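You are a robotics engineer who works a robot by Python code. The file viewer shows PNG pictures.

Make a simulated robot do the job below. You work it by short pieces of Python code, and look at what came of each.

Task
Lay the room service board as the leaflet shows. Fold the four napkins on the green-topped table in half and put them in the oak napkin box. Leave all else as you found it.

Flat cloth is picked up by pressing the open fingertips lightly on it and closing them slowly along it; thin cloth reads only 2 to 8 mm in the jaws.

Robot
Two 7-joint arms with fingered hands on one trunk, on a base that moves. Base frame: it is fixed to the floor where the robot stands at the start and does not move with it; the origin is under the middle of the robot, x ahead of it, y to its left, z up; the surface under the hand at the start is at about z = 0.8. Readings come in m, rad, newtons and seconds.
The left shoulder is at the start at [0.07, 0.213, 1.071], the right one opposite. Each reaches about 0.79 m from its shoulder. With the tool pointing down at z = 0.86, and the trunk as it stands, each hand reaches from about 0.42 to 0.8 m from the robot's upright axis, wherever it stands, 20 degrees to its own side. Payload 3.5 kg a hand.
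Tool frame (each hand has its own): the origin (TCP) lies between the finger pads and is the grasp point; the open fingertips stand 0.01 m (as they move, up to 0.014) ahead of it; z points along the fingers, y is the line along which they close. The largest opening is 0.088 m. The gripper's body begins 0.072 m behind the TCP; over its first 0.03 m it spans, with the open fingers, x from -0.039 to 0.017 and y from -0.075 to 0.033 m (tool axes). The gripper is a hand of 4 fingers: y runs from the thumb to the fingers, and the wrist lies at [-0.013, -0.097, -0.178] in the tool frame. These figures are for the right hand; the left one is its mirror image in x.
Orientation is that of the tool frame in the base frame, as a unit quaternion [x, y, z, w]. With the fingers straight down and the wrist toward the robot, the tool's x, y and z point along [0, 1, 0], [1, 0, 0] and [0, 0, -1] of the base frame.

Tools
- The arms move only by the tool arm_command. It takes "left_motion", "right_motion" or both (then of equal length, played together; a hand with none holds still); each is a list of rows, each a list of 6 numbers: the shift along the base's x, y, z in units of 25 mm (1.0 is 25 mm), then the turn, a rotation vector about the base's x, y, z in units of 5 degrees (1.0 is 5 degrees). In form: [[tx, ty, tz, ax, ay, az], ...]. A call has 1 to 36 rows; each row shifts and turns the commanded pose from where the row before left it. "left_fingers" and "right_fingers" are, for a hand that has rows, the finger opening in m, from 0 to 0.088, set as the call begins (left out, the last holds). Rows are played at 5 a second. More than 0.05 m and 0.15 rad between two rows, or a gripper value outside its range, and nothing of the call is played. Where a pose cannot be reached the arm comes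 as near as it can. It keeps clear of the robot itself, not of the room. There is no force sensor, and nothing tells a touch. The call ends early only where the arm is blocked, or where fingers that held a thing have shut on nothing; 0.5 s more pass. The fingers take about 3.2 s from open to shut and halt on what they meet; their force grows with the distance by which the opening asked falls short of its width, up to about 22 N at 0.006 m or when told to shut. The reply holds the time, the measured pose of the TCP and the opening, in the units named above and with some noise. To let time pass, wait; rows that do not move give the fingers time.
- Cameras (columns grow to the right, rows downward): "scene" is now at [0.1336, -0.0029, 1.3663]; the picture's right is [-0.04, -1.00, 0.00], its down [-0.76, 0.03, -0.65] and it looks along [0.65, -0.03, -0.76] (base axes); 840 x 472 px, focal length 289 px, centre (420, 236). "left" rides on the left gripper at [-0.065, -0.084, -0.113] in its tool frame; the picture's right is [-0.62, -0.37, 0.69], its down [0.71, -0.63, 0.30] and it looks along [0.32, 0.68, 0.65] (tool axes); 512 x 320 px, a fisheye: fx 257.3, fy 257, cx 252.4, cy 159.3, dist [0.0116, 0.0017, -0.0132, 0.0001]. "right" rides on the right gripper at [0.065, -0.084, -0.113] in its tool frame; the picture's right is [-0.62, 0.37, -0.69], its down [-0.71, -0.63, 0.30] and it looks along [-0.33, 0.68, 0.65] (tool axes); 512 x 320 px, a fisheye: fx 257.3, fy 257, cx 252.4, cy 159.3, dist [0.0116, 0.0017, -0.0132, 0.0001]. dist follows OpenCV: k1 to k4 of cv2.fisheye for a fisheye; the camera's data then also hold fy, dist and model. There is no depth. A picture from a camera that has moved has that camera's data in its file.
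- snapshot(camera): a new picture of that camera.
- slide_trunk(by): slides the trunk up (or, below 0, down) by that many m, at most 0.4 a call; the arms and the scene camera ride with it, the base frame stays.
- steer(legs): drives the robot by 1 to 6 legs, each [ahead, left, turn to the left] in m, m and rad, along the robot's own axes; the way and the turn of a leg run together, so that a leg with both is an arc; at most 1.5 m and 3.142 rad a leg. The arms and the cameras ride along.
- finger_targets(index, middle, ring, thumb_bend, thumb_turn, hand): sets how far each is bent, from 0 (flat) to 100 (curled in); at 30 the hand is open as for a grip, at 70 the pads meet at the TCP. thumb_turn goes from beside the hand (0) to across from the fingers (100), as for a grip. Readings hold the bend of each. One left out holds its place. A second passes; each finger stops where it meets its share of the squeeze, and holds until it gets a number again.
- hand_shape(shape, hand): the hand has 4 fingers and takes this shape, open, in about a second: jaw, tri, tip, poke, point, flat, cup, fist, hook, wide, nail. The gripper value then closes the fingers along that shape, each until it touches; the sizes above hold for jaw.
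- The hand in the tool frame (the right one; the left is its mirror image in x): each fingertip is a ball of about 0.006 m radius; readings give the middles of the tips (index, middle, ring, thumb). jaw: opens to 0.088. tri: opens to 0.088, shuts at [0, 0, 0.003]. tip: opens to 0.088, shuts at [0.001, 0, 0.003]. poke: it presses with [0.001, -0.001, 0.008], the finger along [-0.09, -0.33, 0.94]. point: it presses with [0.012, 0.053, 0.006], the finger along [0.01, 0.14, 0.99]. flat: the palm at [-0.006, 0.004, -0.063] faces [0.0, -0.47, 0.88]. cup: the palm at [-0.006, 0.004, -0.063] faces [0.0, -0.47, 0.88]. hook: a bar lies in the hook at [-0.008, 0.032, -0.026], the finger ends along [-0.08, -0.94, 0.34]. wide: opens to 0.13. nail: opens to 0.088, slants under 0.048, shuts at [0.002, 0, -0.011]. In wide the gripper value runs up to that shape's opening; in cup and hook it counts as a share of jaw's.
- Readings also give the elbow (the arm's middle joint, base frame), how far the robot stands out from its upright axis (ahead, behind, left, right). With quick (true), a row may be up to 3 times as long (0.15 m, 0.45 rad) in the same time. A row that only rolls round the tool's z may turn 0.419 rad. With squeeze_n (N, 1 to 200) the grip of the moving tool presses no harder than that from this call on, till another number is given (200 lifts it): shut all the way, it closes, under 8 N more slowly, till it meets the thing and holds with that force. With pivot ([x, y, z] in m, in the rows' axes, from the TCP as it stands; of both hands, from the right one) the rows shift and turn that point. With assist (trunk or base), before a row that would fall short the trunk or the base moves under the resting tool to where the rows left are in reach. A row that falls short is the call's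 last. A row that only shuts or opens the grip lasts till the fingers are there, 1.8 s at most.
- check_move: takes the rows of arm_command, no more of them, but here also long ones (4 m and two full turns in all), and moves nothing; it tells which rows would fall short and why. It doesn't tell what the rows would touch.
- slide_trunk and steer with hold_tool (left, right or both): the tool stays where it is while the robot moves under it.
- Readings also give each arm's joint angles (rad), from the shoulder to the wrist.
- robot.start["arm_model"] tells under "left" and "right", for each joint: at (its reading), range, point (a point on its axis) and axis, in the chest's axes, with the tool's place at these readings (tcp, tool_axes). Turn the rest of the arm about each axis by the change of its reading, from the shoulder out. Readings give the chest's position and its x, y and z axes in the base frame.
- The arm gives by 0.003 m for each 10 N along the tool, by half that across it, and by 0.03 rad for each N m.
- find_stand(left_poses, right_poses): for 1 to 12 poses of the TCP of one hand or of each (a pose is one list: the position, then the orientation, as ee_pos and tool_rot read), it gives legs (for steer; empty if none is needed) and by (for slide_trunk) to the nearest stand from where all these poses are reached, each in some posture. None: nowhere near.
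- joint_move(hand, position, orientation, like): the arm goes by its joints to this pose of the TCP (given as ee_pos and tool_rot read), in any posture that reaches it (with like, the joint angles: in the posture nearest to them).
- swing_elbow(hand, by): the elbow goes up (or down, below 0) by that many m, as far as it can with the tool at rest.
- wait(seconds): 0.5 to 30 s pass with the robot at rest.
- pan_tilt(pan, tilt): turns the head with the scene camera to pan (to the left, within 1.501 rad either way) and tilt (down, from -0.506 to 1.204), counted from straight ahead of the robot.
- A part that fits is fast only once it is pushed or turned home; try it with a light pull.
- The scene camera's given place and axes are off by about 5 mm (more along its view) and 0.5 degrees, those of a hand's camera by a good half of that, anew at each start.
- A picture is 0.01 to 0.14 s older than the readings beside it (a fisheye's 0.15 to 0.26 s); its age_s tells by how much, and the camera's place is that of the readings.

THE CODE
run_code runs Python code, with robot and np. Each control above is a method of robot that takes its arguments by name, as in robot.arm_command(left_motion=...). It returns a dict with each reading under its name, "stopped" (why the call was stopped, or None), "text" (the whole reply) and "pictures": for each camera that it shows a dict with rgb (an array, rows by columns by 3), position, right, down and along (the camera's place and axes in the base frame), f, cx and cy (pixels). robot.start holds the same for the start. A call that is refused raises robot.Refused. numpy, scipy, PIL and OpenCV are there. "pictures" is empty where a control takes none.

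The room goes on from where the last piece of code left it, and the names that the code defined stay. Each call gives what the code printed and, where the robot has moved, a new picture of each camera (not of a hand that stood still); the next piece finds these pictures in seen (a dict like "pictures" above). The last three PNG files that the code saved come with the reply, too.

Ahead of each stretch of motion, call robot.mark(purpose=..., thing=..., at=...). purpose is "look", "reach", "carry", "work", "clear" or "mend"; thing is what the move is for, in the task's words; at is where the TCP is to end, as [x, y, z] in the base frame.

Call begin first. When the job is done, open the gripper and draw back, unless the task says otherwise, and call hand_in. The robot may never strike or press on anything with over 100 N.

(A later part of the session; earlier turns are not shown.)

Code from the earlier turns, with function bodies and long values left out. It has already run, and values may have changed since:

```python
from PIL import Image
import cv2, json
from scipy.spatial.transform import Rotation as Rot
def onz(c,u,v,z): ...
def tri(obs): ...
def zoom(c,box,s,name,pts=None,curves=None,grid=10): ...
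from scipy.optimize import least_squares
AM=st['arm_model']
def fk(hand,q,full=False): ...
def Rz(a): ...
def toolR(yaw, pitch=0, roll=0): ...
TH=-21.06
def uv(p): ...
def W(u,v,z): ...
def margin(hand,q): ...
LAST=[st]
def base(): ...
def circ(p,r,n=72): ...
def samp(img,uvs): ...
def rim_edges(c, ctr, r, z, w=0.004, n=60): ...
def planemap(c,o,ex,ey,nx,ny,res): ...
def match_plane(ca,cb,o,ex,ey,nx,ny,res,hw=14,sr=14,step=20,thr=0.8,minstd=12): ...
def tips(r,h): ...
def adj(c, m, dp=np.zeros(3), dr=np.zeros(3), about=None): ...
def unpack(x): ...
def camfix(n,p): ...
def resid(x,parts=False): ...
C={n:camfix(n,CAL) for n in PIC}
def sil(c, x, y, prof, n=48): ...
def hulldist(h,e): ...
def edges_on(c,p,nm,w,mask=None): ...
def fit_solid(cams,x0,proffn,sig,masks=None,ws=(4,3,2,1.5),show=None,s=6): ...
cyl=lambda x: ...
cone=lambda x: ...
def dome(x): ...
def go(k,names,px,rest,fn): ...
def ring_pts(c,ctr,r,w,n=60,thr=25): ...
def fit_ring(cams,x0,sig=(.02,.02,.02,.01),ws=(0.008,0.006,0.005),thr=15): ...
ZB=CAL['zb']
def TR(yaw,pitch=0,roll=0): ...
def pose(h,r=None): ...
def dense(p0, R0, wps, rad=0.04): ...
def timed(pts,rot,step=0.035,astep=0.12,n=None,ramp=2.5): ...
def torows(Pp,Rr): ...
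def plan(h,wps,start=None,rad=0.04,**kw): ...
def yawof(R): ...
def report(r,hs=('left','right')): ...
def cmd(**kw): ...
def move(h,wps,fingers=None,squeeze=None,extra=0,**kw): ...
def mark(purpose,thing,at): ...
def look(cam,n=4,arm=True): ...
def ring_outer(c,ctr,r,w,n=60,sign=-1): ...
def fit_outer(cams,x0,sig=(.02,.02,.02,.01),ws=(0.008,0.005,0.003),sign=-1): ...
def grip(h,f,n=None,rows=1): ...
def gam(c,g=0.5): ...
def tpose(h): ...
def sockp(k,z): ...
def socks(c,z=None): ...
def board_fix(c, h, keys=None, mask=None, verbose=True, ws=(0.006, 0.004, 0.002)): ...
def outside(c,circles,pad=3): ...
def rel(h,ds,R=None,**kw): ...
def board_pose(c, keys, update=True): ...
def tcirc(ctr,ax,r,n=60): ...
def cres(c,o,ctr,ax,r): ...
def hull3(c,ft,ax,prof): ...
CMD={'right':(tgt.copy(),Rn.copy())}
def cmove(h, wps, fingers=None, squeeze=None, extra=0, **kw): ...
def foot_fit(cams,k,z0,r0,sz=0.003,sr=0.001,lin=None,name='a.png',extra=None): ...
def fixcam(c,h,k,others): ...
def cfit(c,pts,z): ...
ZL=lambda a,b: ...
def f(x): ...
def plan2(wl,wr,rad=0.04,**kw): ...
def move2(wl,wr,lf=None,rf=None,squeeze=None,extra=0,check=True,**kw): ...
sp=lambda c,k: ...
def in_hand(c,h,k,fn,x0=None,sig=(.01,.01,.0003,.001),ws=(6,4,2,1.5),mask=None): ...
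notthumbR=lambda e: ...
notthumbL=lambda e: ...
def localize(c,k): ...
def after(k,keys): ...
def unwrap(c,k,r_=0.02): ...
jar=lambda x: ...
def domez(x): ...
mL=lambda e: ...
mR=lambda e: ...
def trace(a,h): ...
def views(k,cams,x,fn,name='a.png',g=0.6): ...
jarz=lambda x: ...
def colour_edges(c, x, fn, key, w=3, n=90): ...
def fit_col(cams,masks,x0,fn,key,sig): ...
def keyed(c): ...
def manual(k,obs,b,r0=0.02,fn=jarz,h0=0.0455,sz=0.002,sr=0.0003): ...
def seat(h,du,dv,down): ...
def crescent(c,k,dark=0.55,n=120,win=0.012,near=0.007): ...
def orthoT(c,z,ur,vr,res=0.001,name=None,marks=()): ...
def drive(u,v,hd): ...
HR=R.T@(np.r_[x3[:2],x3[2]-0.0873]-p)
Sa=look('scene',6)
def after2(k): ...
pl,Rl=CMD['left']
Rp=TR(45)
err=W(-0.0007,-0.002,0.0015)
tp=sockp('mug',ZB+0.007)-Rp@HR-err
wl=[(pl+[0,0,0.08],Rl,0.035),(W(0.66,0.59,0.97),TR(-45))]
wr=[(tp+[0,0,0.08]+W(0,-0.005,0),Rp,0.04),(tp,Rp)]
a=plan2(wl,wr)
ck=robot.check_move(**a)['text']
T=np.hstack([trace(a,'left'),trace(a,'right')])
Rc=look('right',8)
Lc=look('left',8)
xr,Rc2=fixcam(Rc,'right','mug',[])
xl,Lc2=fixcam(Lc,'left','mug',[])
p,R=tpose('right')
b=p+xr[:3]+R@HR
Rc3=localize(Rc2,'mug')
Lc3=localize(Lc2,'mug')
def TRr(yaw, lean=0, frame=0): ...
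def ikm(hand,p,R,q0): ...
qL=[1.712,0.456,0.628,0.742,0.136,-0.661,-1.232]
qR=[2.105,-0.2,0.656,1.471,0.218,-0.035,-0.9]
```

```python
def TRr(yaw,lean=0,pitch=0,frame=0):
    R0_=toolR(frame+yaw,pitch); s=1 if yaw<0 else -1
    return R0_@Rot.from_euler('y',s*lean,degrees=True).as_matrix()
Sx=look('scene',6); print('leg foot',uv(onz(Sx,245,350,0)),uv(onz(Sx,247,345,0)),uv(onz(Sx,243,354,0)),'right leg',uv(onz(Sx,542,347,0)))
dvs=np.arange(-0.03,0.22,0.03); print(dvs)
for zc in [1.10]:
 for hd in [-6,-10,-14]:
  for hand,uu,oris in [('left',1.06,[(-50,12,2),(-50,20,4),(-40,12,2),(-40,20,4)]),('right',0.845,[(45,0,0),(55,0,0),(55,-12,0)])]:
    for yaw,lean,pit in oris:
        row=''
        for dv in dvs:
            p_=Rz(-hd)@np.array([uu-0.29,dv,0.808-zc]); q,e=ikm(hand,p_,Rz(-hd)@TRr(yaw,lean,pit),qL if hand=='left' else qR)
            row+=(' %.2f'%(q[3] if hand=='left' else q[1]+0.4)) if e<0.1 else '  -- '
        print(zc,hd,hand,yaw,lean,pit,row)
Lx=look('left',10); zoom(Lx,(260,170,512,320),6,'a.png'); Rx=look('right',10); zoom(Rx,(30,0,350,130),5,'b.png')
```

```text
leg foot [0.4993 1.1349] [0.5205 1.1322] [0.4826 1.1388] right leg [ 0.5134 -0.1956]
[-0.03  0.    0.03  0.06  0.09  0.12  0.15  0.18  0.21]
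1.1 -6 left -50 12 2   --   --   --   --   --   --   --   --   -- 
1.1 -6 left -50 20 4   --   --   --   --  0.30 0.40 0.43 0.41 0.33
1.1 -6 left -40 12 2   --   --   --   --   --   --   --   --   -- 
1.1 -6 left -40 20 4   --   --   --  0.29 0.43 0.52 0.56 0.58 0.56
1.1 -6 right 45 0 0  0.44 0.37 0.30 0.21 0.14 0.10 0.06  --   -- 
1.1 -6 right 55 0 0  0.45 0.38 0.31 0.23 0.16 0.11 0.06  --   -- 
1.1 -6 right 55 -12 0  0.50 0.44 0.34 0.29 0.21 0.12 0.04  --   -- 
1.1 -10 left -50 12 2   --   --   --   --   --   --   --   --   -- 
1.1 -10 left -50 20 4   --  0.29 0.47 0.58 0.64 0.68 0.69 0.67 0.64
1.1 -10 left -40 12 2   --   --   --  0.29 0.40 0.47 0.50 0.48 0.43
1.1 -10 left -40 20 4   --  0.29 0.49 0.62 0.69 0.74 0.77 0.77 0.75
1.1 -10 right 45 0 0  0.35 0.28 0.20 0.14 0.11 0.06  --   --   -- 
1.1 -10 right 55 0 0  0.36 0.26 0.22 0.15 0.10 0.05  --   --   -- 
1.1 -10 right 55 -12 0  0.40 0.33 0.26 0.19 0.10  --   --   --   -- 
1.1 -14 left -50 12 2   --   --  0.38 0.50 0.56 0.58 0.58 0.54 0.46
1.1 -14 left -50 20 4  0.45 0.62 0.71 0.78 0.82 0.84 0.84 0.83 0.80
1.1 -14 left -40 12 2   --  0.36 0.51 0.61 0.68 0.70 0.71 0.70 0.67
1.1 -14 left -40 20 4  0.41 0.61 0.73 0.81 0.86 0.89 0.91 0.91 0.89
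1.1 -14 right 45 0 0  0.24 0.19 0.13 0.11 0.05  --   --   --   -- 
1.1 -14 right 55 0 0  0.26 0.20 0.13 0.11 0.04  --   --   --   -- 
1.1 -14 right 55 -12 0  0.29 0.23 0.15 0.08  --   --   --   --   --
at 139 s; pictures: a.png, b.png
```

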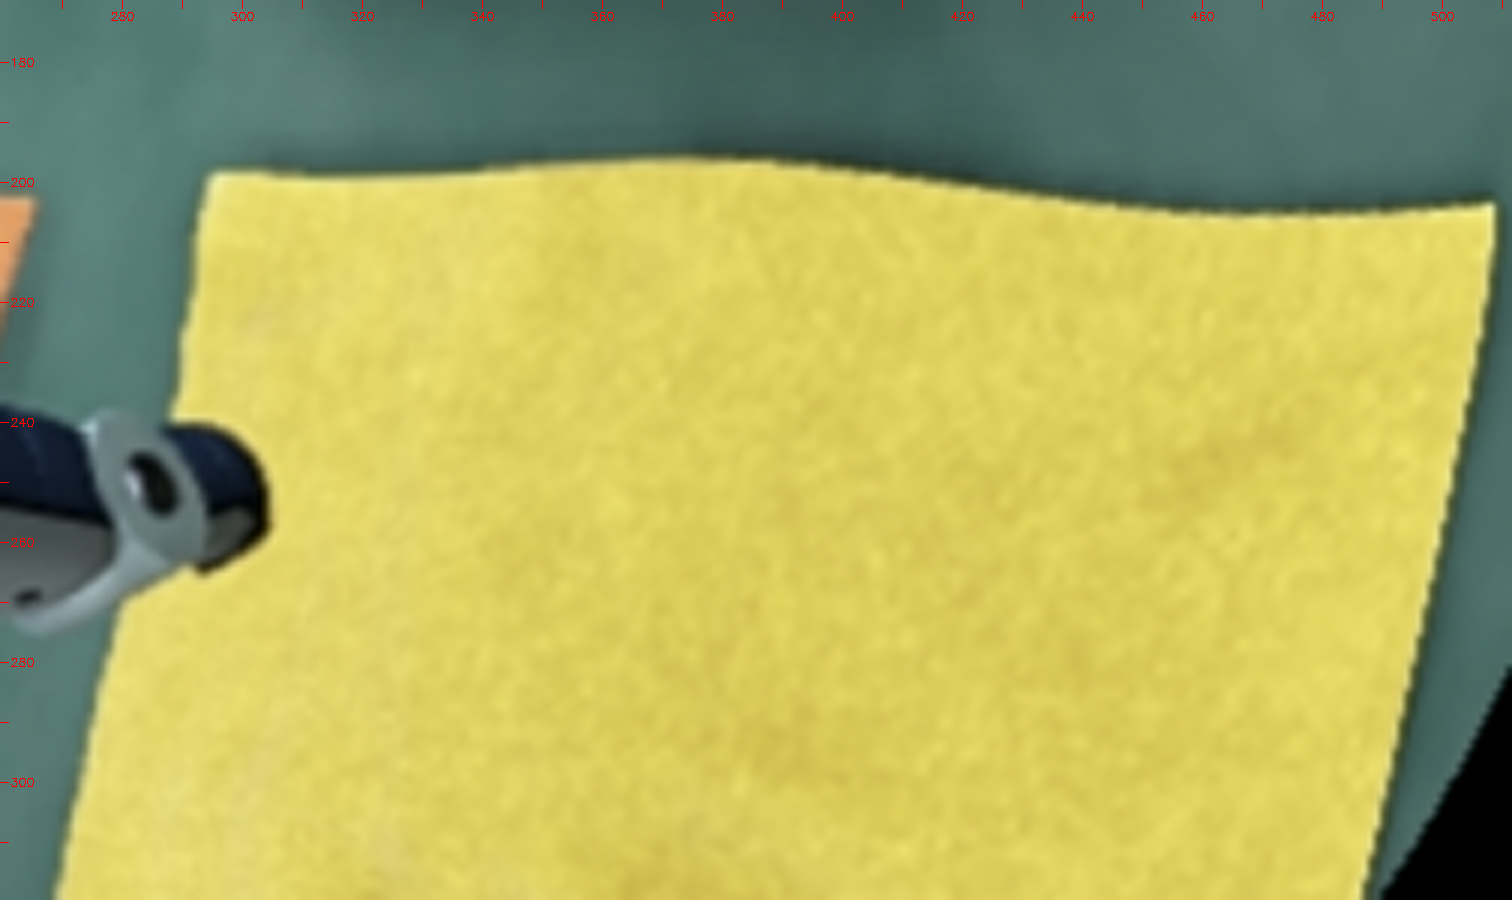

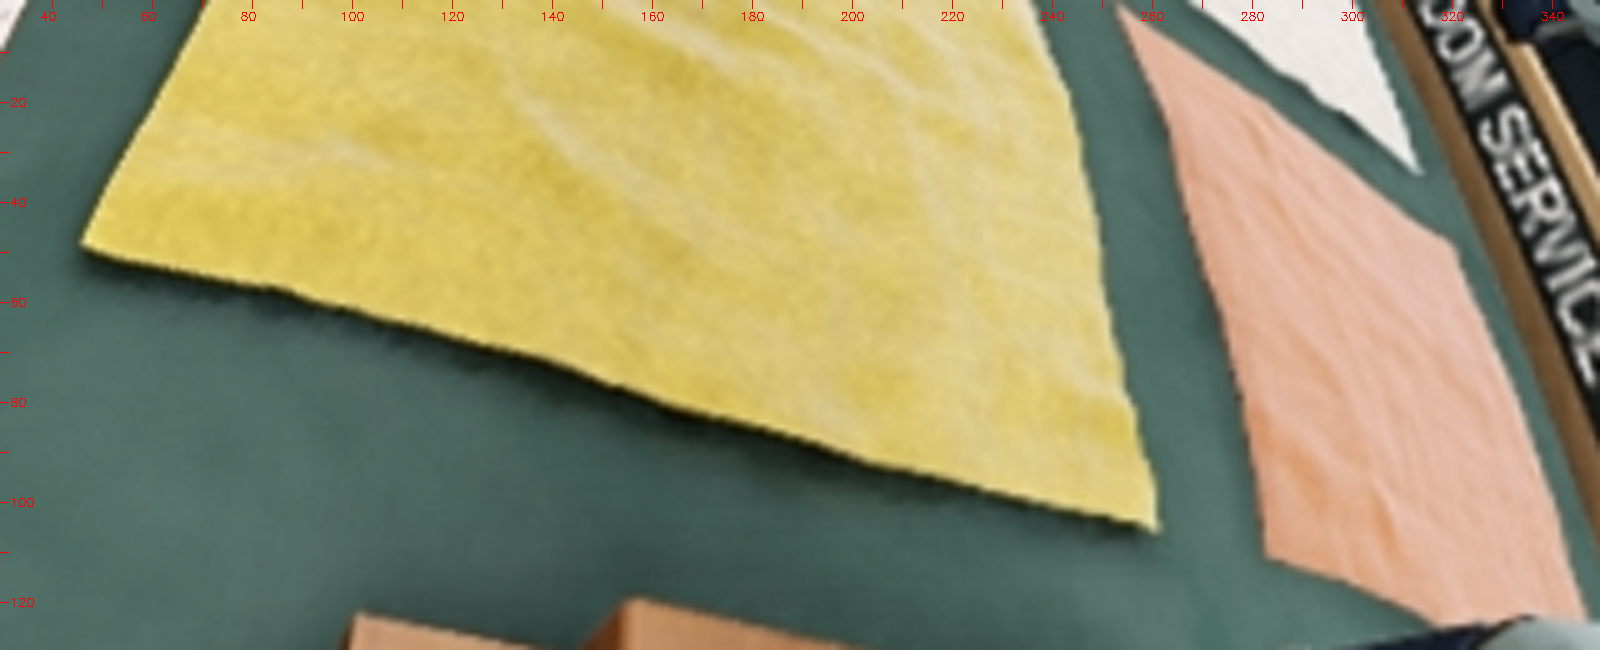

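```python
def cloth_mask(im,name):
    hsv=cv2.cvtColor(im,cv2.COLOR_RGB2HSV).astype(int); h,s,v=hsv[...,0],hsv[...,1],hsv[...,2]
    if name=='yellow': m=(h>21)&(h<34)&(s>80)&(v>150)
    if name=='pink': m=(h>150)&(h<178)&(s>25)&(v>150)
    if name=='orange': m=(h>4)&(h<16)&(s>60)&(v>170)
    if name=='white': m=(s<30)&(v>190)
    m=cv2.morphologyEx(m.astype(np.uint8),cv2.MORPH_CLOSE,np.ones((5,5),np.uint8)); n,l,stt,_=cv2.connectedComponentsWithStats(m)
    return l==1+np.argmax(stt[1:,4])
def napkin(c,name,ur,vr,z=0.801):
    im,_=orthoT(c,z,ur,vr); m=cloth_mask(im,name); I,J=np.nonzero(m); u_=ur[1]-I*0.001; v_=vr[1]-J*0.001
    cu,cv_=u_.mean(),v_.mean(); rows=np.unique(I)[20:-20]; cols=np.unique(J)[20:-20]
    Lf=np.array([vr[1]-np.nonzero(m[i])[0].min()*0.001 for i in rows]); Rt=np.array([vr[1]-np.nonzero(m[i])[0].max()*0.001 for i in rows]); ur_=ur[1]-rows*0.001
    k=np.polyfit(ur_-cu,(Lf+Rt)/2,1); mid=[j for j in cols if abs(vr[1]-j*0.001-cv_)<0.04]
    far=np.mean([ur[1]-np.nonzero(m[:,j])[0].min()*0.001 for j in mid]); near=np.mean([ur[1]-np.nonzero(m[:,j])[0].max()*0.001 for j in mid])
    print(name,'centre %.4f %.4f slope %.3f width %.4f near %.4f far %.4f area %.4f'%(cu,k[1],k[0],(Lf-Rt).mean(),near,far,m.sum()*1e-6))
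    return dict(u=cu,v=k[1],slope=k[0],near=near,far=far)
NAP={}
for c in (C['S0'],Sa):
    for n,ur,vr in [('yellow',(0.48,0.79),(0.53,0.845)),('pink',(0.48,0.79),(0.845,1.16)),('orange',(0.79,1.12),(0.535,0.845)),('white',(0.79,1.12),(0.845,1.16))]:
        if c is Sa and n in('orange','white'): continue
        NAP[n]=napkin(c,n,ur,vr)
qR=[2.428,-0.183,0.607,2.011,0.087,0.197,-0.7]
for u0,hd in [(0.10,-8),(0.13,-8),(0.16,-8),(0.13,0)]:
    for hand,uu,ori in [('left',0.743,(-80,0,0)),('right',0.522,(80,0,0))]:
        row=''
        for dv in [0,0.03,0.06,0.09,0.12]:
            p_=Rz(-hd)@np.array([uu-u0,dv,0.808-1.10]); q,e=ikm(hand,p_,Rz(-hd)@TRr(*ori),qL if hand=='left' else qR)
            row+=(' %.2f/%.2f'%(q[3],margin(hand,q))) if e<0.1 else '    --    '
        print(u0,hd,hand,row)
for hd in [-8,-12]:
  for hand,uu,oris in [('left',1.06,[(-75,25,5),(-75,30,6),(-80,30,6)]),('right',0.845,[(75,0,0),(80,0,0)])]:
    for yaw,lean,pit in oris:
        row=''
        for dv in dvs:
            p_=Rz(-hd)@np.array([uu-0.29,dv,0.808-1.10]); q,e=ikm(hand,p_,Rz(-hd)@TRr(yaw,lean,pit),qL if hand=='left' else qR)
            row+=(' %.2f'%(q[3] if hand=='left' else q[1]+0.4)) if e<0.1 else '  -- '
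        print(hd,hand,yaw,lean,pit,row)
```

```text
yellow centre 0.6332 0.6867 slope -0.068 width 0.2533 near 0.5073 far 0.7665 area 0.0648
pink centre 0.6331 0.9970 slope -0.032 width 0.2576 near 0.5058 far 0.7649 area 0.0667
orange centre 0.9543 0.6898 slope -0.037 width 0.2564 near 0.8261 far 1.0879 area 0.0668
white centre 0.9523 0.9999 slope -0.020 width 0.2588 near 0.8254 far 1.0874 area 0.0676
yellow centre 0.6353 0.6883 slope -0.036 width 0.2577 near 0.5072 far 0.7685 area 0.0671
pink centre 0.6351 0.9942 slope 0.014 width 0.2532 near 0.5045 far 0.7644 area 0.0652
0.1 -8 left  0.81/0.61 0.86/0.68 0.89/0.73 0.91/0.78 0.91/0.83
0.1 -8 right  1.77/0.32 1.73/0.26 1.67/0.19 1.60/0.16 1.52/0.14
0.13 -8 left  1.08/0.68 1.12/0.74 1.14/0.80 1.15/0.85 1.15/0.90
0.13 -8 right  1.90/0.32 1.85/0.27 1.80/0.20 1.73/0.16 1.65/0.11
0.16 -8 left  1.28/0.73 1.32/0.80 1.34/0.86 1.35/0.91 1.35/0.96
0.16 -8 right  2.02/0.32 1.97/0.27 1.91/0.19 1.84/0.14 1.77/0.14
0.13 0 left  0.79/0.45 0.85/0.52 0.89/0.58 0.92/0.63 0.92/0.69
0.13 0 right  2.02/0.32 1.98/0.33 1.93/0.32 1.86/0.25 1.79/0.18
-8 left -75 25 5   --   --   --   --   --   --   --   --   -- 
-8 left -75 30 6   --   --   --  0.37 0.41 0.41 0.38 0.30  -- 
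-8 left -80 30 6   --   --   --   --   --   --   --   --   -- 
-8 right 75 0 0  0.38 0.26 0.21 0.15 0.11 0.04  --   --   -- 
-8 right 80 0 0  0.34 0.22 0.21 0.14 0.10  --   --   --   -- 
-12 left -75 25 5   --   --  0.35 0.43 0.46 0.45 0.41 0.32  -- 
-12 left -75 30 6  0.38 0.53 0.61 0.65 0.67 0.67 0.63 0.58 0.49
-12 left -80 30 6   --  0.37 0.47 0.52 0.53 0.51 0.46 0.40  -- 
-12 right 75 0 0  0.22 0.19 0.15 0.09  --   --   --   --   -- 
-12 right 80 0 0  0.22 0.19 0.14 0.07  --   --   --   --   --
at 139 s; pictures: none, as the robot has not moved
```

```python
def carried(p,R,to):
    # where a pose has to be now, so that it rides to (p,R) when the robot drives to the stand 'to'
    x,y,h=base(); dth=np.degrees(h)-(TH+to[2]); q=Rz(dth)@(np.array(p)-W(to[0],to[1],0))+[x,y,0]
    return q,Rz(dth)@R
def NR(yaw,lean=0,pitch=0): return TRr(yaw,lean,pitch,TH)
pl,Rl=CMD['left'];pr,Rr_=CMD['right']
mark('clear','blue mug',pr+[0,0,0.06])
r=grip('right',0.088)
SY=(0.14,0.64,-5)
ql,RL=carried(W(0.748,0.686,0.935),NR(-80),SY); qr,RR=carried(W(0.527,0.69,0.935),NR(80),SY); print(uv(ql),uv(qr))
mark('reach','yellow napkin',W(0.527,0.69,0.807))
r=move2([(ql,RL)],[(pr+[0,0,0.05],Rr_,0.015),(qr,RR)])
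r=drive(*SY)
Sa=look('scene',6);La=look('left',6);Ra=look('right',6)
orthoT(Sa,0.801,(0.44,1.15),(0.40,1.2),0.0009,'a.png')
```

```text
t 141.4 stopped None
right uvz [0.6195 0.421  0.8786] yaw 45.0 tilt 0.1 gap 0.0821 q [2.428, -0.183, 0.609, 2.012, 0.087, 0.199, -0.309]
[[0.0084, 0.0497, 0.002], [-0.0075, 0.0494, 0.0053], [-0.0199, -0.0053, -0.0467], [-0.0001, -0.0497, 0.0012]] [30.0, 30.0, 95.0, 35.0, 98.0]
[0.7919 0.4493] [0.5713 0.435 ]
t 143.8 stopped None
left uvz [0.791  0.4494 0.9348] yaw -75.1 tilt 0.1 gap 0.056 q [2.025, 0.405, 0.85, 1.21, 0.417, -0.77, -1.609]
right uvz [0.5697 0.4348 0.9356] yaw 84.9 tilt 0.3 gap 0.0819 q [2.505, -0.04, 0.614, 1.984, -0.216, -0.223, -0.929]
leg [-0.063  0.284 -0.083] took 2.5 at [0.1408 0.6326] -4.78 None
t 146.3 stopped None
left uvz [0.7479 0.6828 0.935 ] yaw -79.7 tilt 0.1 gap 0.056 q [2.025, 0.405, 0.848, 1.208, 0.417, -0.771, -1.609]
right uvz [0.5257 0.6866 0.9361] yaw 80.3 tilt 0.2 gap 0.0819 q [2.505, -0.042, 0.616, 1.984, -0.215, -0.223, -0.925]
at 147 s; pictures: scene, right, left, a.png
```

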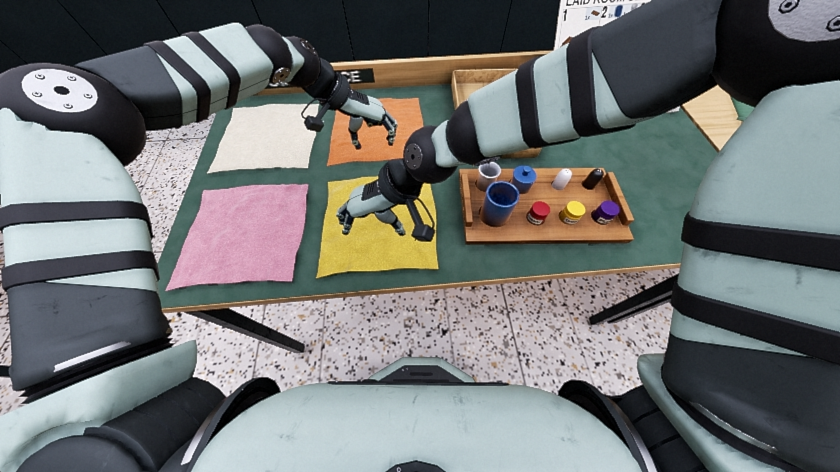

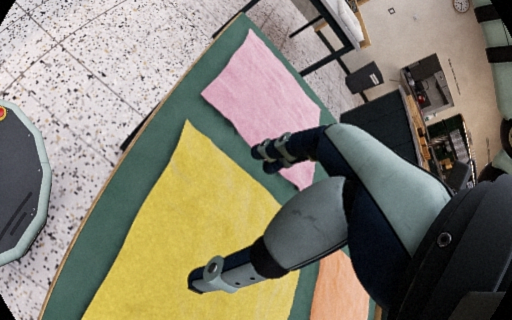

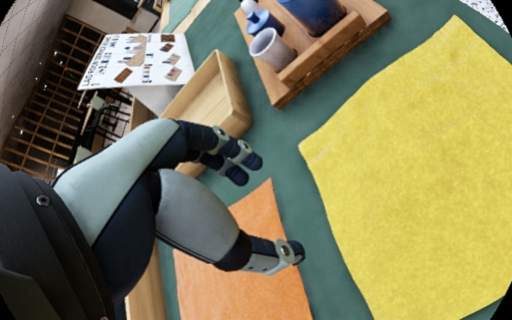

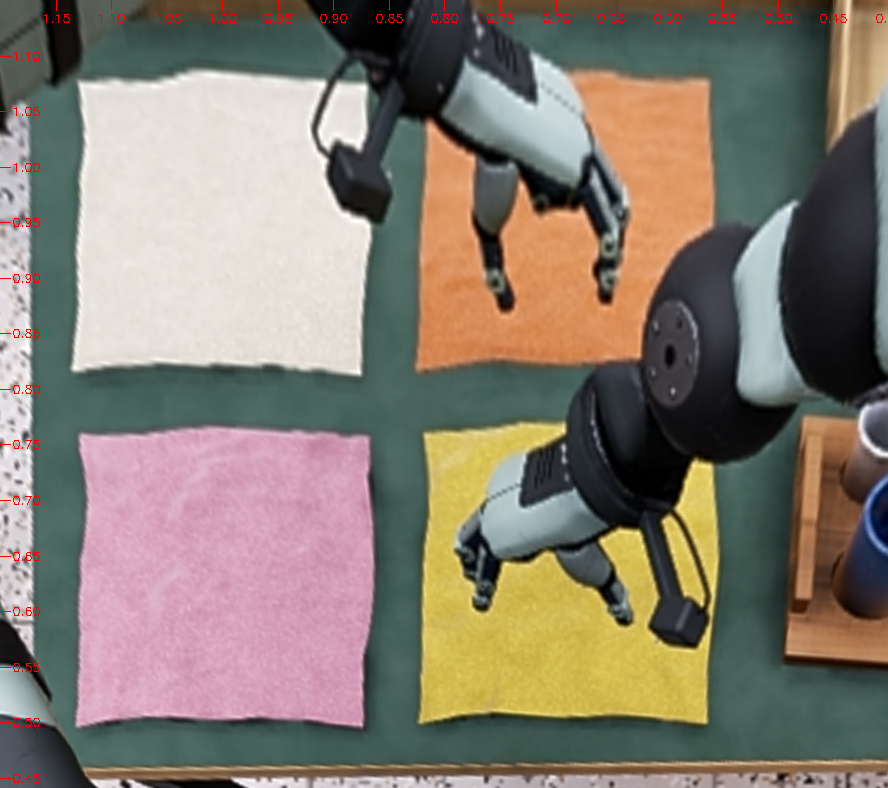

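```python
print('right cam corner',uv(onz(Ra,187,120,0.802)),'left cam corners',uv(onz(La,298,147,0.802)),uv(onz(La,455.5,15,0.802)))
def lag():
    for h in ('left','right'):
        q=tpose(h)[0]-CMD[h][0]; print(h,'lag mm',(np.r_[uv(q),q[2]]*1000).round(1),np.array(LAST[0][h+'_fingertips'])[[0,1,3]].round(4).tolist())
gl=W(0.743,0.688,0.8055); gr=W(0.521,0.695,0.8045)
r=move2([(gl,NR(-80))],[(gr,NR(80))],lf=0.04,rf=0.04,step=0.024,ramp=3.5); lag()
La=look('left',6);Ra=look('right',6)
Image.fromarray(np.hstack([zoom(La,(200,130,350,290),5,None),zoom(Ra,(160,130,310,290),5,None)])).save('a.png')
```

```text
right cam corner [0.5005 0.8264] left cam corners [0.7636 0.5591] [0.4999 0.5647]
t 151.3 stopped None
left uvz [0.7433 0.687  0.8088] yaw -79.8 tilt 0.5 gap 0.0399 q [1.773, 0.398, 0.791, 1.171, 0.246, -0.618, -1.669]
right uvz [0.5214 0.6957 0.8086] yaw 79.6 tilt 0.5 gap 0.0367 q [2.152, -0.182, 0.51, 1.904, -0.246, 0.049, -1.07]
left lag mm [ 0.3 -1.   3.3] [[-0.0073, 0.0264, 0.0031], [0.0082, 0.0266, 0.0028], [0.0001, -0.0259, 0.0018]]
right lag mm [0.4 0.7 4.1] [[0.0066, 0.0232, 0.0032], [-0.0067, 0.0255, 0.003], [0.0, -0.021, 0.002]]
at 151 s; pictures: scene, right, left, a.png
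```

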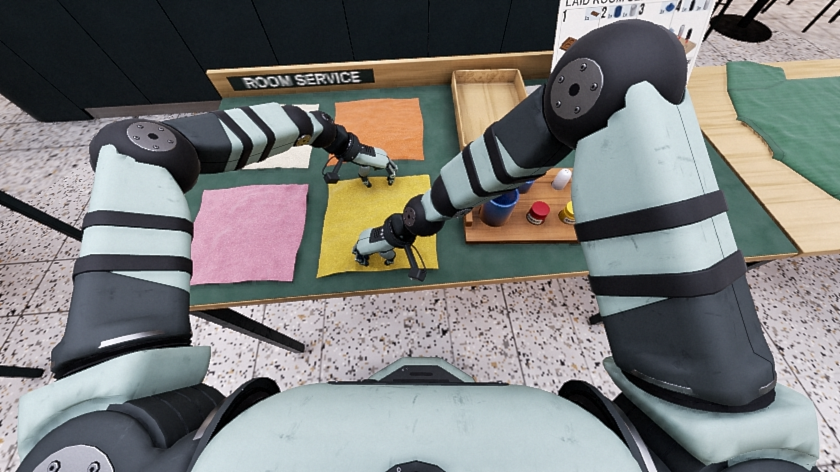

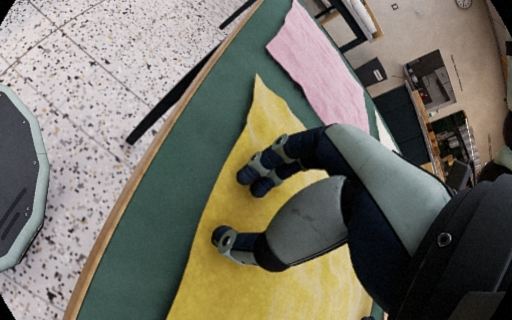

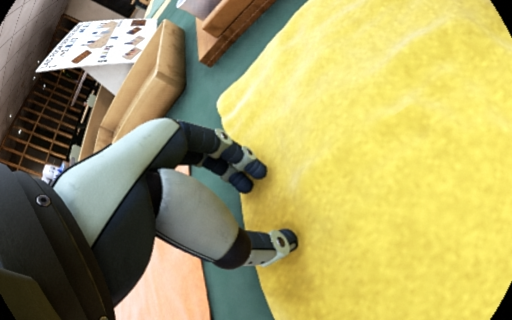

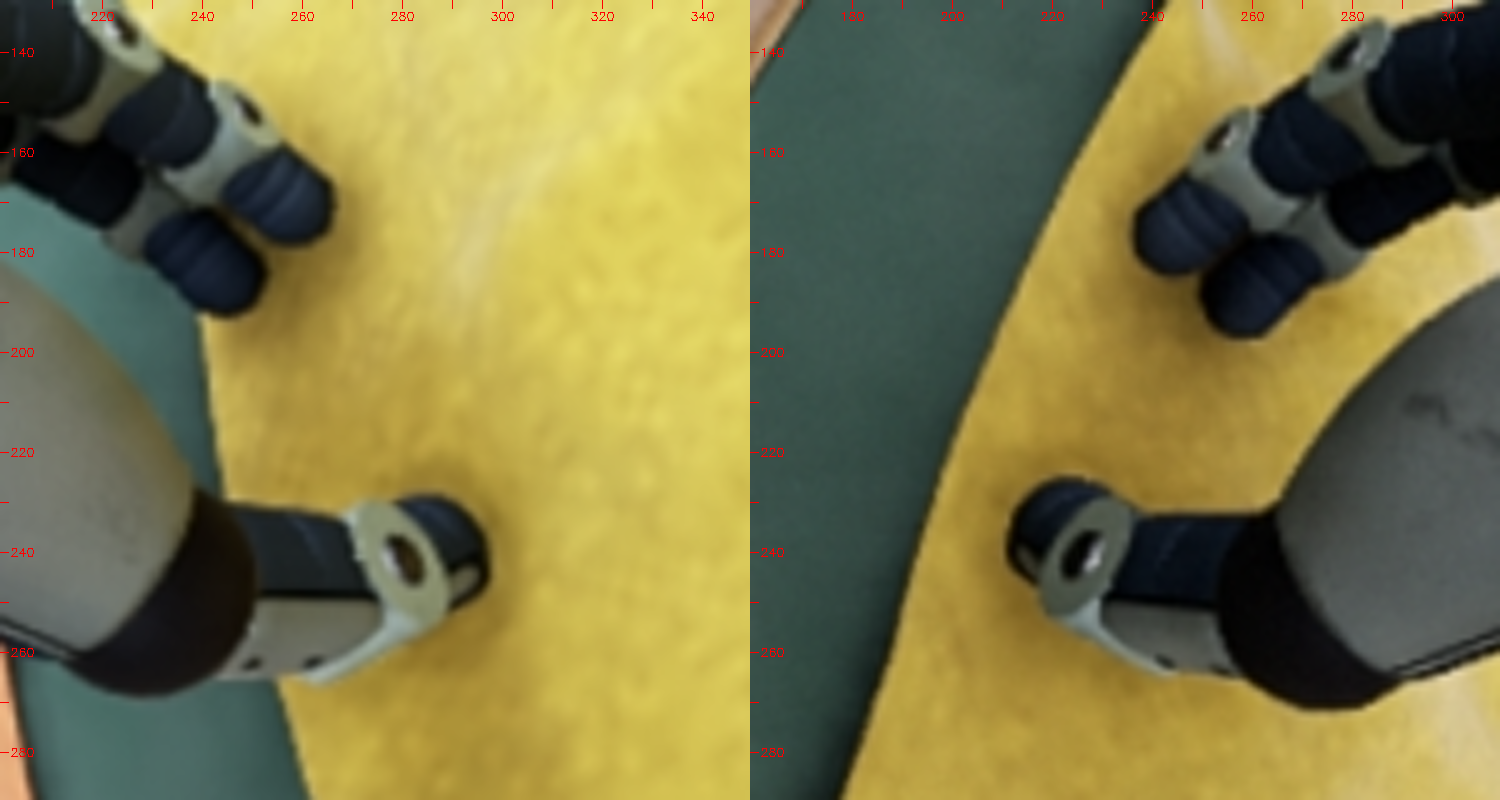

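```python
mark('work','yellow napkin',W(0.524,0.695,0.95))
pl,Rl=CMD['left'];pr,Rr_=CMD['right']
def pinch(dl,dr,n=7,extra=2):
    w=np.r_[0.5,0.5,np.zeros(n-2)]; e=np.ones(n)/n; a={}
    for h,d in (('left',dl),('right',dr)):
        rows=np.outer(e,[d[0],d[1],0])+np.outer(w,[0,0,d[2]]); a[h+'_motion']=np.hstack([rows/0.025,np.zeros((n,3))]).tolist()+[[0]*6]*extra
        CMD[h]=(CMD[h][0]+d,CMD[h][1])
    r=cmd(left_fingers=0.0,right_fingers=0.0,squeeze_n=200,**a); lag(); return r
r=pinch(W(-0.003,0,0.0013),W(0.003,0,0.002))
La=look('left',6);Ra=look('right',6)
Image.fromarray(np.hstack([zoom(La,(200,130,350,290),5,None),zoom(Ra,(160,130,310,290),5,None)])).save('a.png')
```

```text
t 153.7 stopped None
left uvz [0.7397 0.6856 0.8091] yaw -80.0 tilt 0.4 gap 0.0015 q [1.784, 0.403, 0.791, 1.194, 0.248, -0.607, -1.665]
right uvz [0.5248 0.6942 0.8069] yaw 79.7 tilt 0.2 gap 0.0065 q [2.149, -0.18, 0.504, 1.894, -0.246, 0.038, -1.072]
left lag mm [-0.3 -2.4  2.3] [[-0.0065, 0.0075, 0.0018], [0.0082, 0.0031, 0.0032], [0.0007, -0.0029, 0.0023]]
right lag mm [ 0.8 -0.8  0.4] [[0.0063, 0.0068, 0.0012], [-0.0095, -0.0095, -0.0047], [0.0018, 0.0037, -0.0036]]
at 154 s; pictures: scene, right, left, a.png
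```

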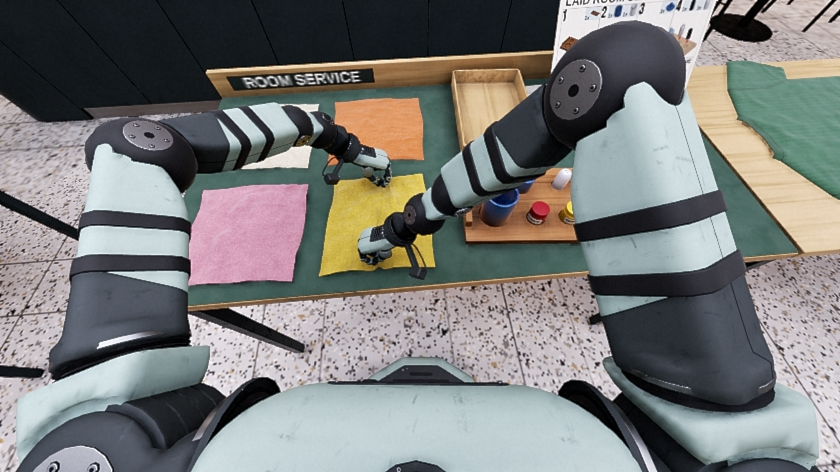

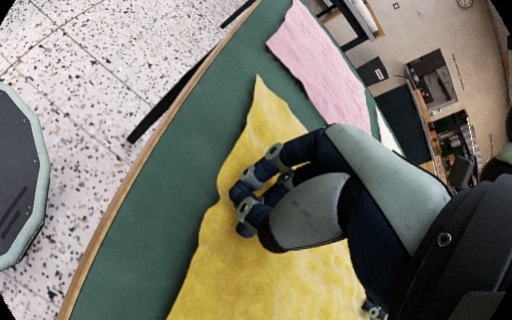

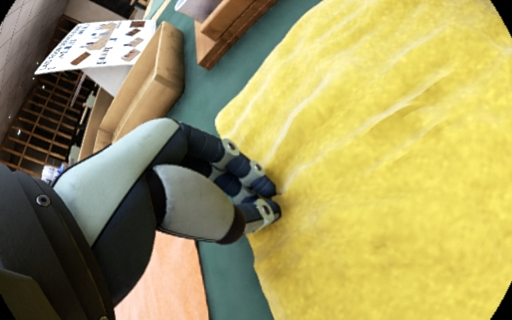

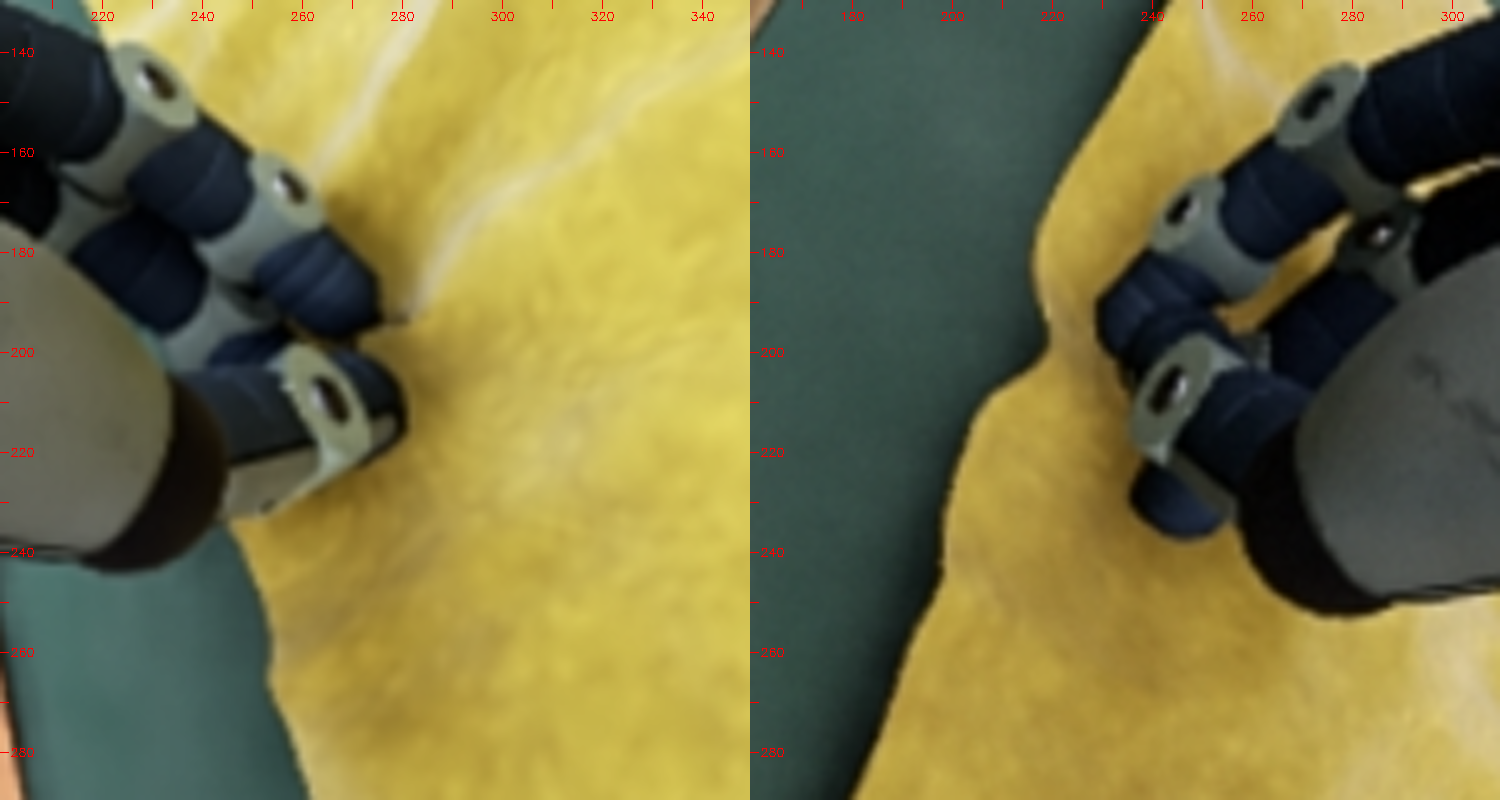

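```python
pl,Rl=CMD['left'];pr,Rr_=CMD['right']
r=move2([(pl+[0,0,0.04],Rl)],[(pr+[0,0,0.04],Rr_)],step=0.012,ramp=1.5); lag()
La=look('left',4);Ra=look('right',4);Sa=look('scene',4)
Image.fromarray(np.hstack([zoom(La,(200,130,350,290),5,None),zoom(Ra,(160,130,310,290),5,None)])).save('a.png')
zoom(Sa,(290,130,470,300),5,'b.png')
```

```text
t 154.7 stopped stopped in row 1 (right hand): the held thing left the tool; the commanded pose is now the measured one
left uvz [0.7401 0.6866 0.811 ] yaw -79.8 tilt 0.1 gap 0.0002 q [1.789, 0.403, 0.791, 1.197, 0.253, -0.609, -1.662]
right uvz [0.5248 0.6943 0.8098] yaw 79.7 tilt 0.4 gap 0.0 q [2.157, -0.176, 0.506, 1.901, -0.246, 0.037, -1.07]
t: 154.7
left_ee_pos: [0.9364, 0.3767, 0.8107]
left_tool_rot: [0.995, -0.095, 0.0, 0.001]
left_finger_gap: 0.0002
left_shape: tri
left_bend: [70.0, 71.0, 100.0, 73.0, 100.0]
left_fingertips: [[-0.0069, 0.0095, 0.0017], [0.0087, 0.0006, 0.0031], [0.0218, -0.005, -0.0541], [-0.0009, -0.001, 0.0013]]
left_joint angles: [1.789, 0.403, 0.791, 1.197, 0.253, -0.609, -1.662]
left_elbow: [0.8051, 0.6661, 1.1409]
right_ee_pos: [0.7387, 0.4566, 0.808]
right_tool_rot: [0.27, 0.963, 0.003, 0.001]
right_finger_gap: 0.0
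right_shape: tri
right_bend: [67.0, 73.0, 95.0, 70.0, 100.0]
right_fingertips: [[0.0087, 0.0054, 0.0038], [-0.0084, -0.0039, 0.0026], [-0.0208, -0.0056, -0.0459], [0.0022, -0.0003, 0.0021]]
right_joint angles: [2.157, -0.176, 0.506, 1.901, -0.246, 0.037, -1.07]
right_elbow: [0.5839, 0.2659, 1.239]
left joints allow a turn about the tool's z of: [0.698, -2.443]
right joints allow a turn about the tool's z of: [0.698, -1.222]
trunk travel left (down, up): [-0.664, 0.176]
robot x, y, heading: [0.3588, 0.5399, -0.451]
stands out: [0.64, 0.26, 0.39, 0.27]
chest position: [0.361, 0.5396, 1.1004]
chest axes: [[0.8986, -0.4388, -0.0035], [0.4388, 0.8986, -0.0009], [0.0035, -0.0008, 1.0]]
head pan, tilt: [0.002, 1.051]
stopped in row 1 (right hand): the held thing left the tool; the commanded pose is now the measured one
left lag mm [0. 0. 0.] [[-0.0069, 0.0095, 0.0017], [0.0087, 0.0006, 0.0031], [-0.0009, -0.001, 0.0013]]
right lag mm [0. 0. 0.] [[0.0087, 0.0054, 0.0038], [-0.0084, -0.0039, 0.0026], [0.0022, -0.0003, 0.0021]]
at 155 s; pictures: scene, right, a.png, b.png
```

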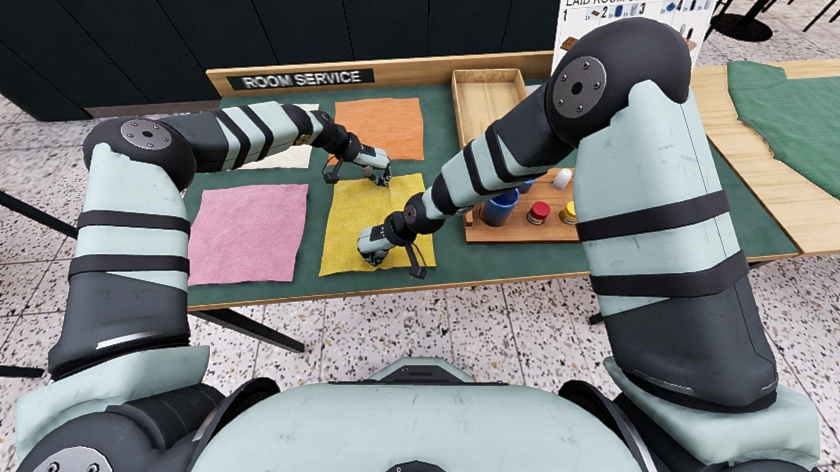

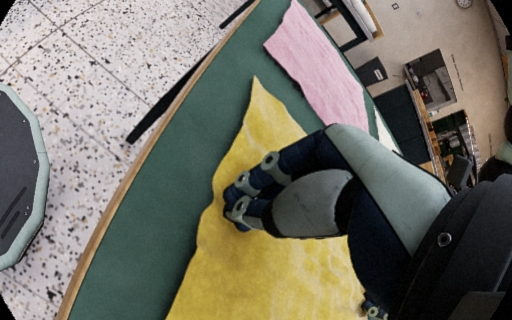

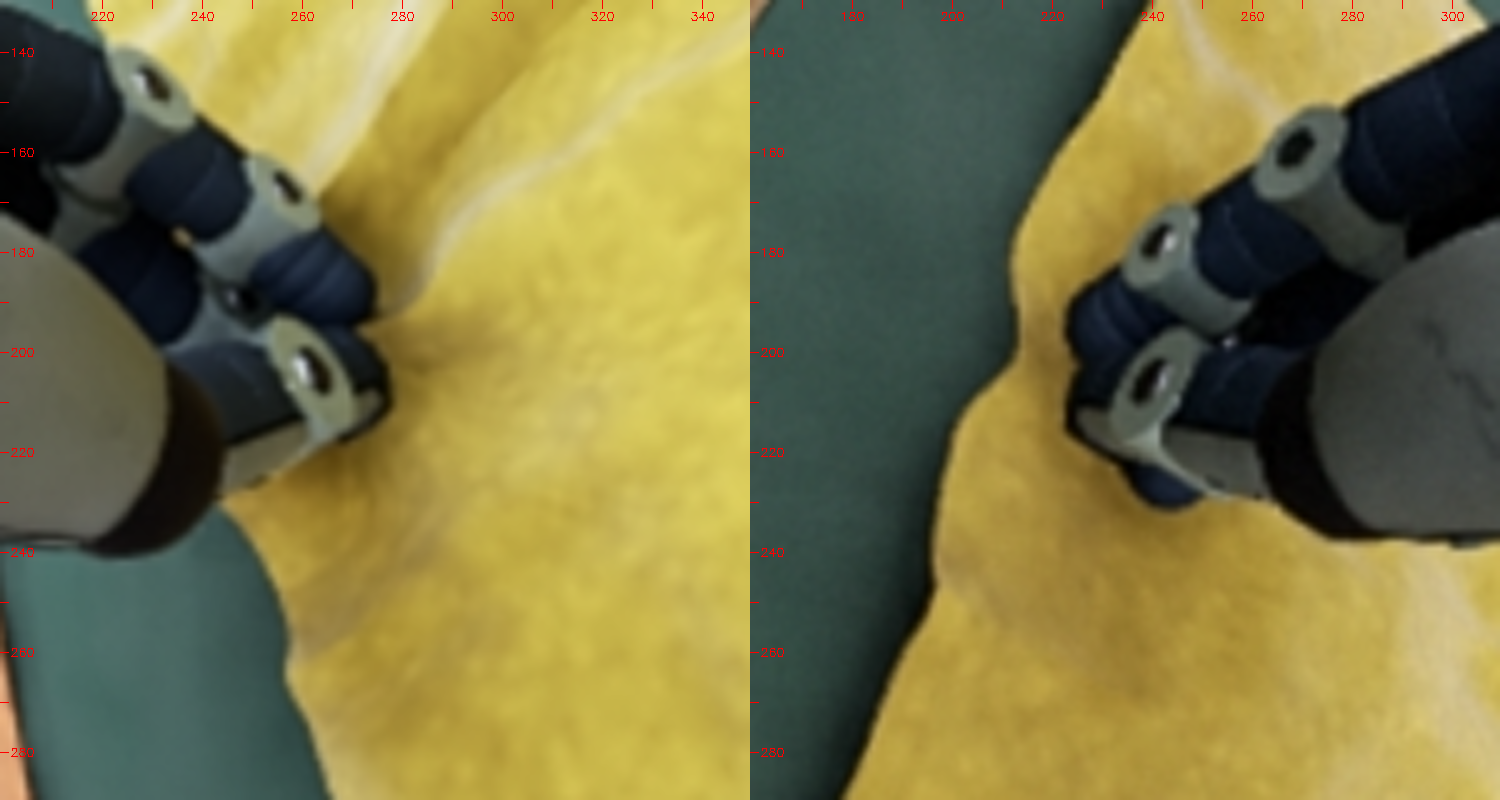

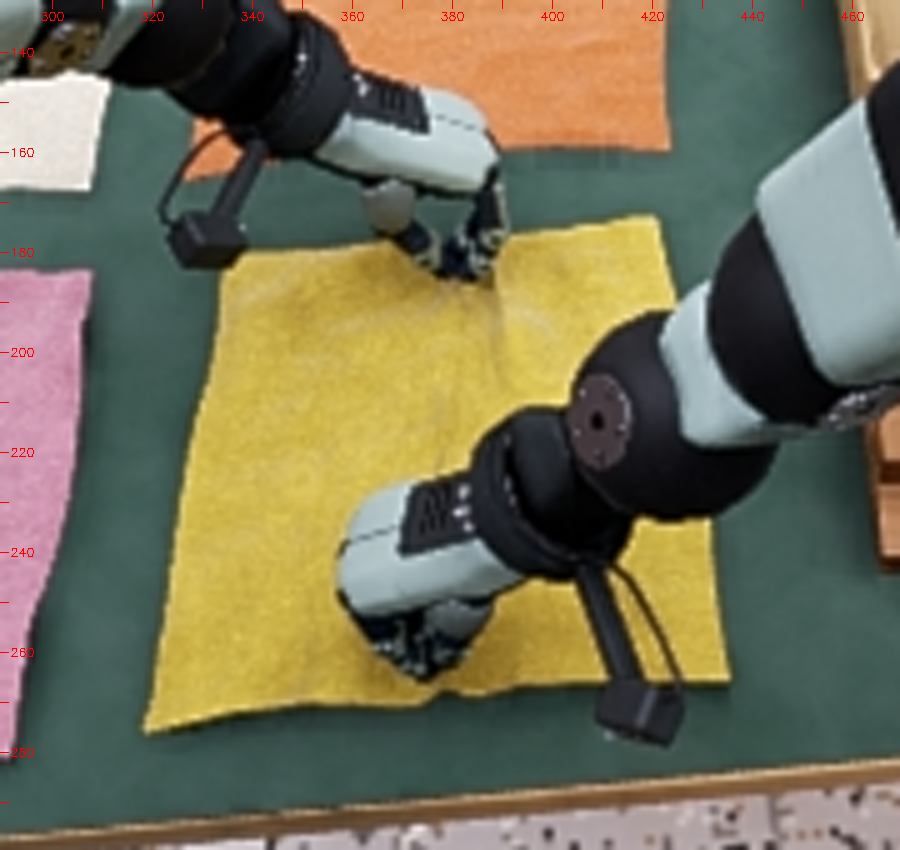

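```python
pl,Rl=CMD['left'];pr,Rr_=CMD['right']
r=move2([(pl+[0,0,0.022],Rl)],[(pr+[0,0,0.022],Rr_)],step=0.01,ramp=1.5); lag()
La=look('left',4);Ra=look('right',4);Sa=look('scene',4)
Image.fromarray(np.hstack([zoom(La,(200,130,350,290),5,None),zoom(Ra,(160,130,310,290),5,None)])).save('a.png')
zoom(Sa,(290,130,470,300),5,'b.png')
```

```text
t 156.8 stopped None
left uvz [0.7399 0.6865 0.8322] yaw -79.7 tilt 0.2 gap 0.0 q [1.841, 0.412, 0.789, 1.227, 0.271, -0.625, -1.642]
right uvz [0.5242 0.6945 0.8308] yaw 79.7 tilt 0.2 gap 0.0 q [2.222, -0.162, 0.531, 1.927, -0.237, 0.005, -1.04]
left lag mm [-0.2 -0.1 -0.8] [[-0.0069, 0.0095, 0.0017], [0.0087, 0.0006, 0.0031], [-0.0009, -0.001, 0.0013]]
right lag mm [-0.6  0.2 -1. ] [[0.0097, 0.0022, 0.0031], [-0.0079, -0.0032, -0.0009], [0.0009, 0.0046, 0.0015]]
at 157 s; pictures: scene, right, left, a.png, b.png
```

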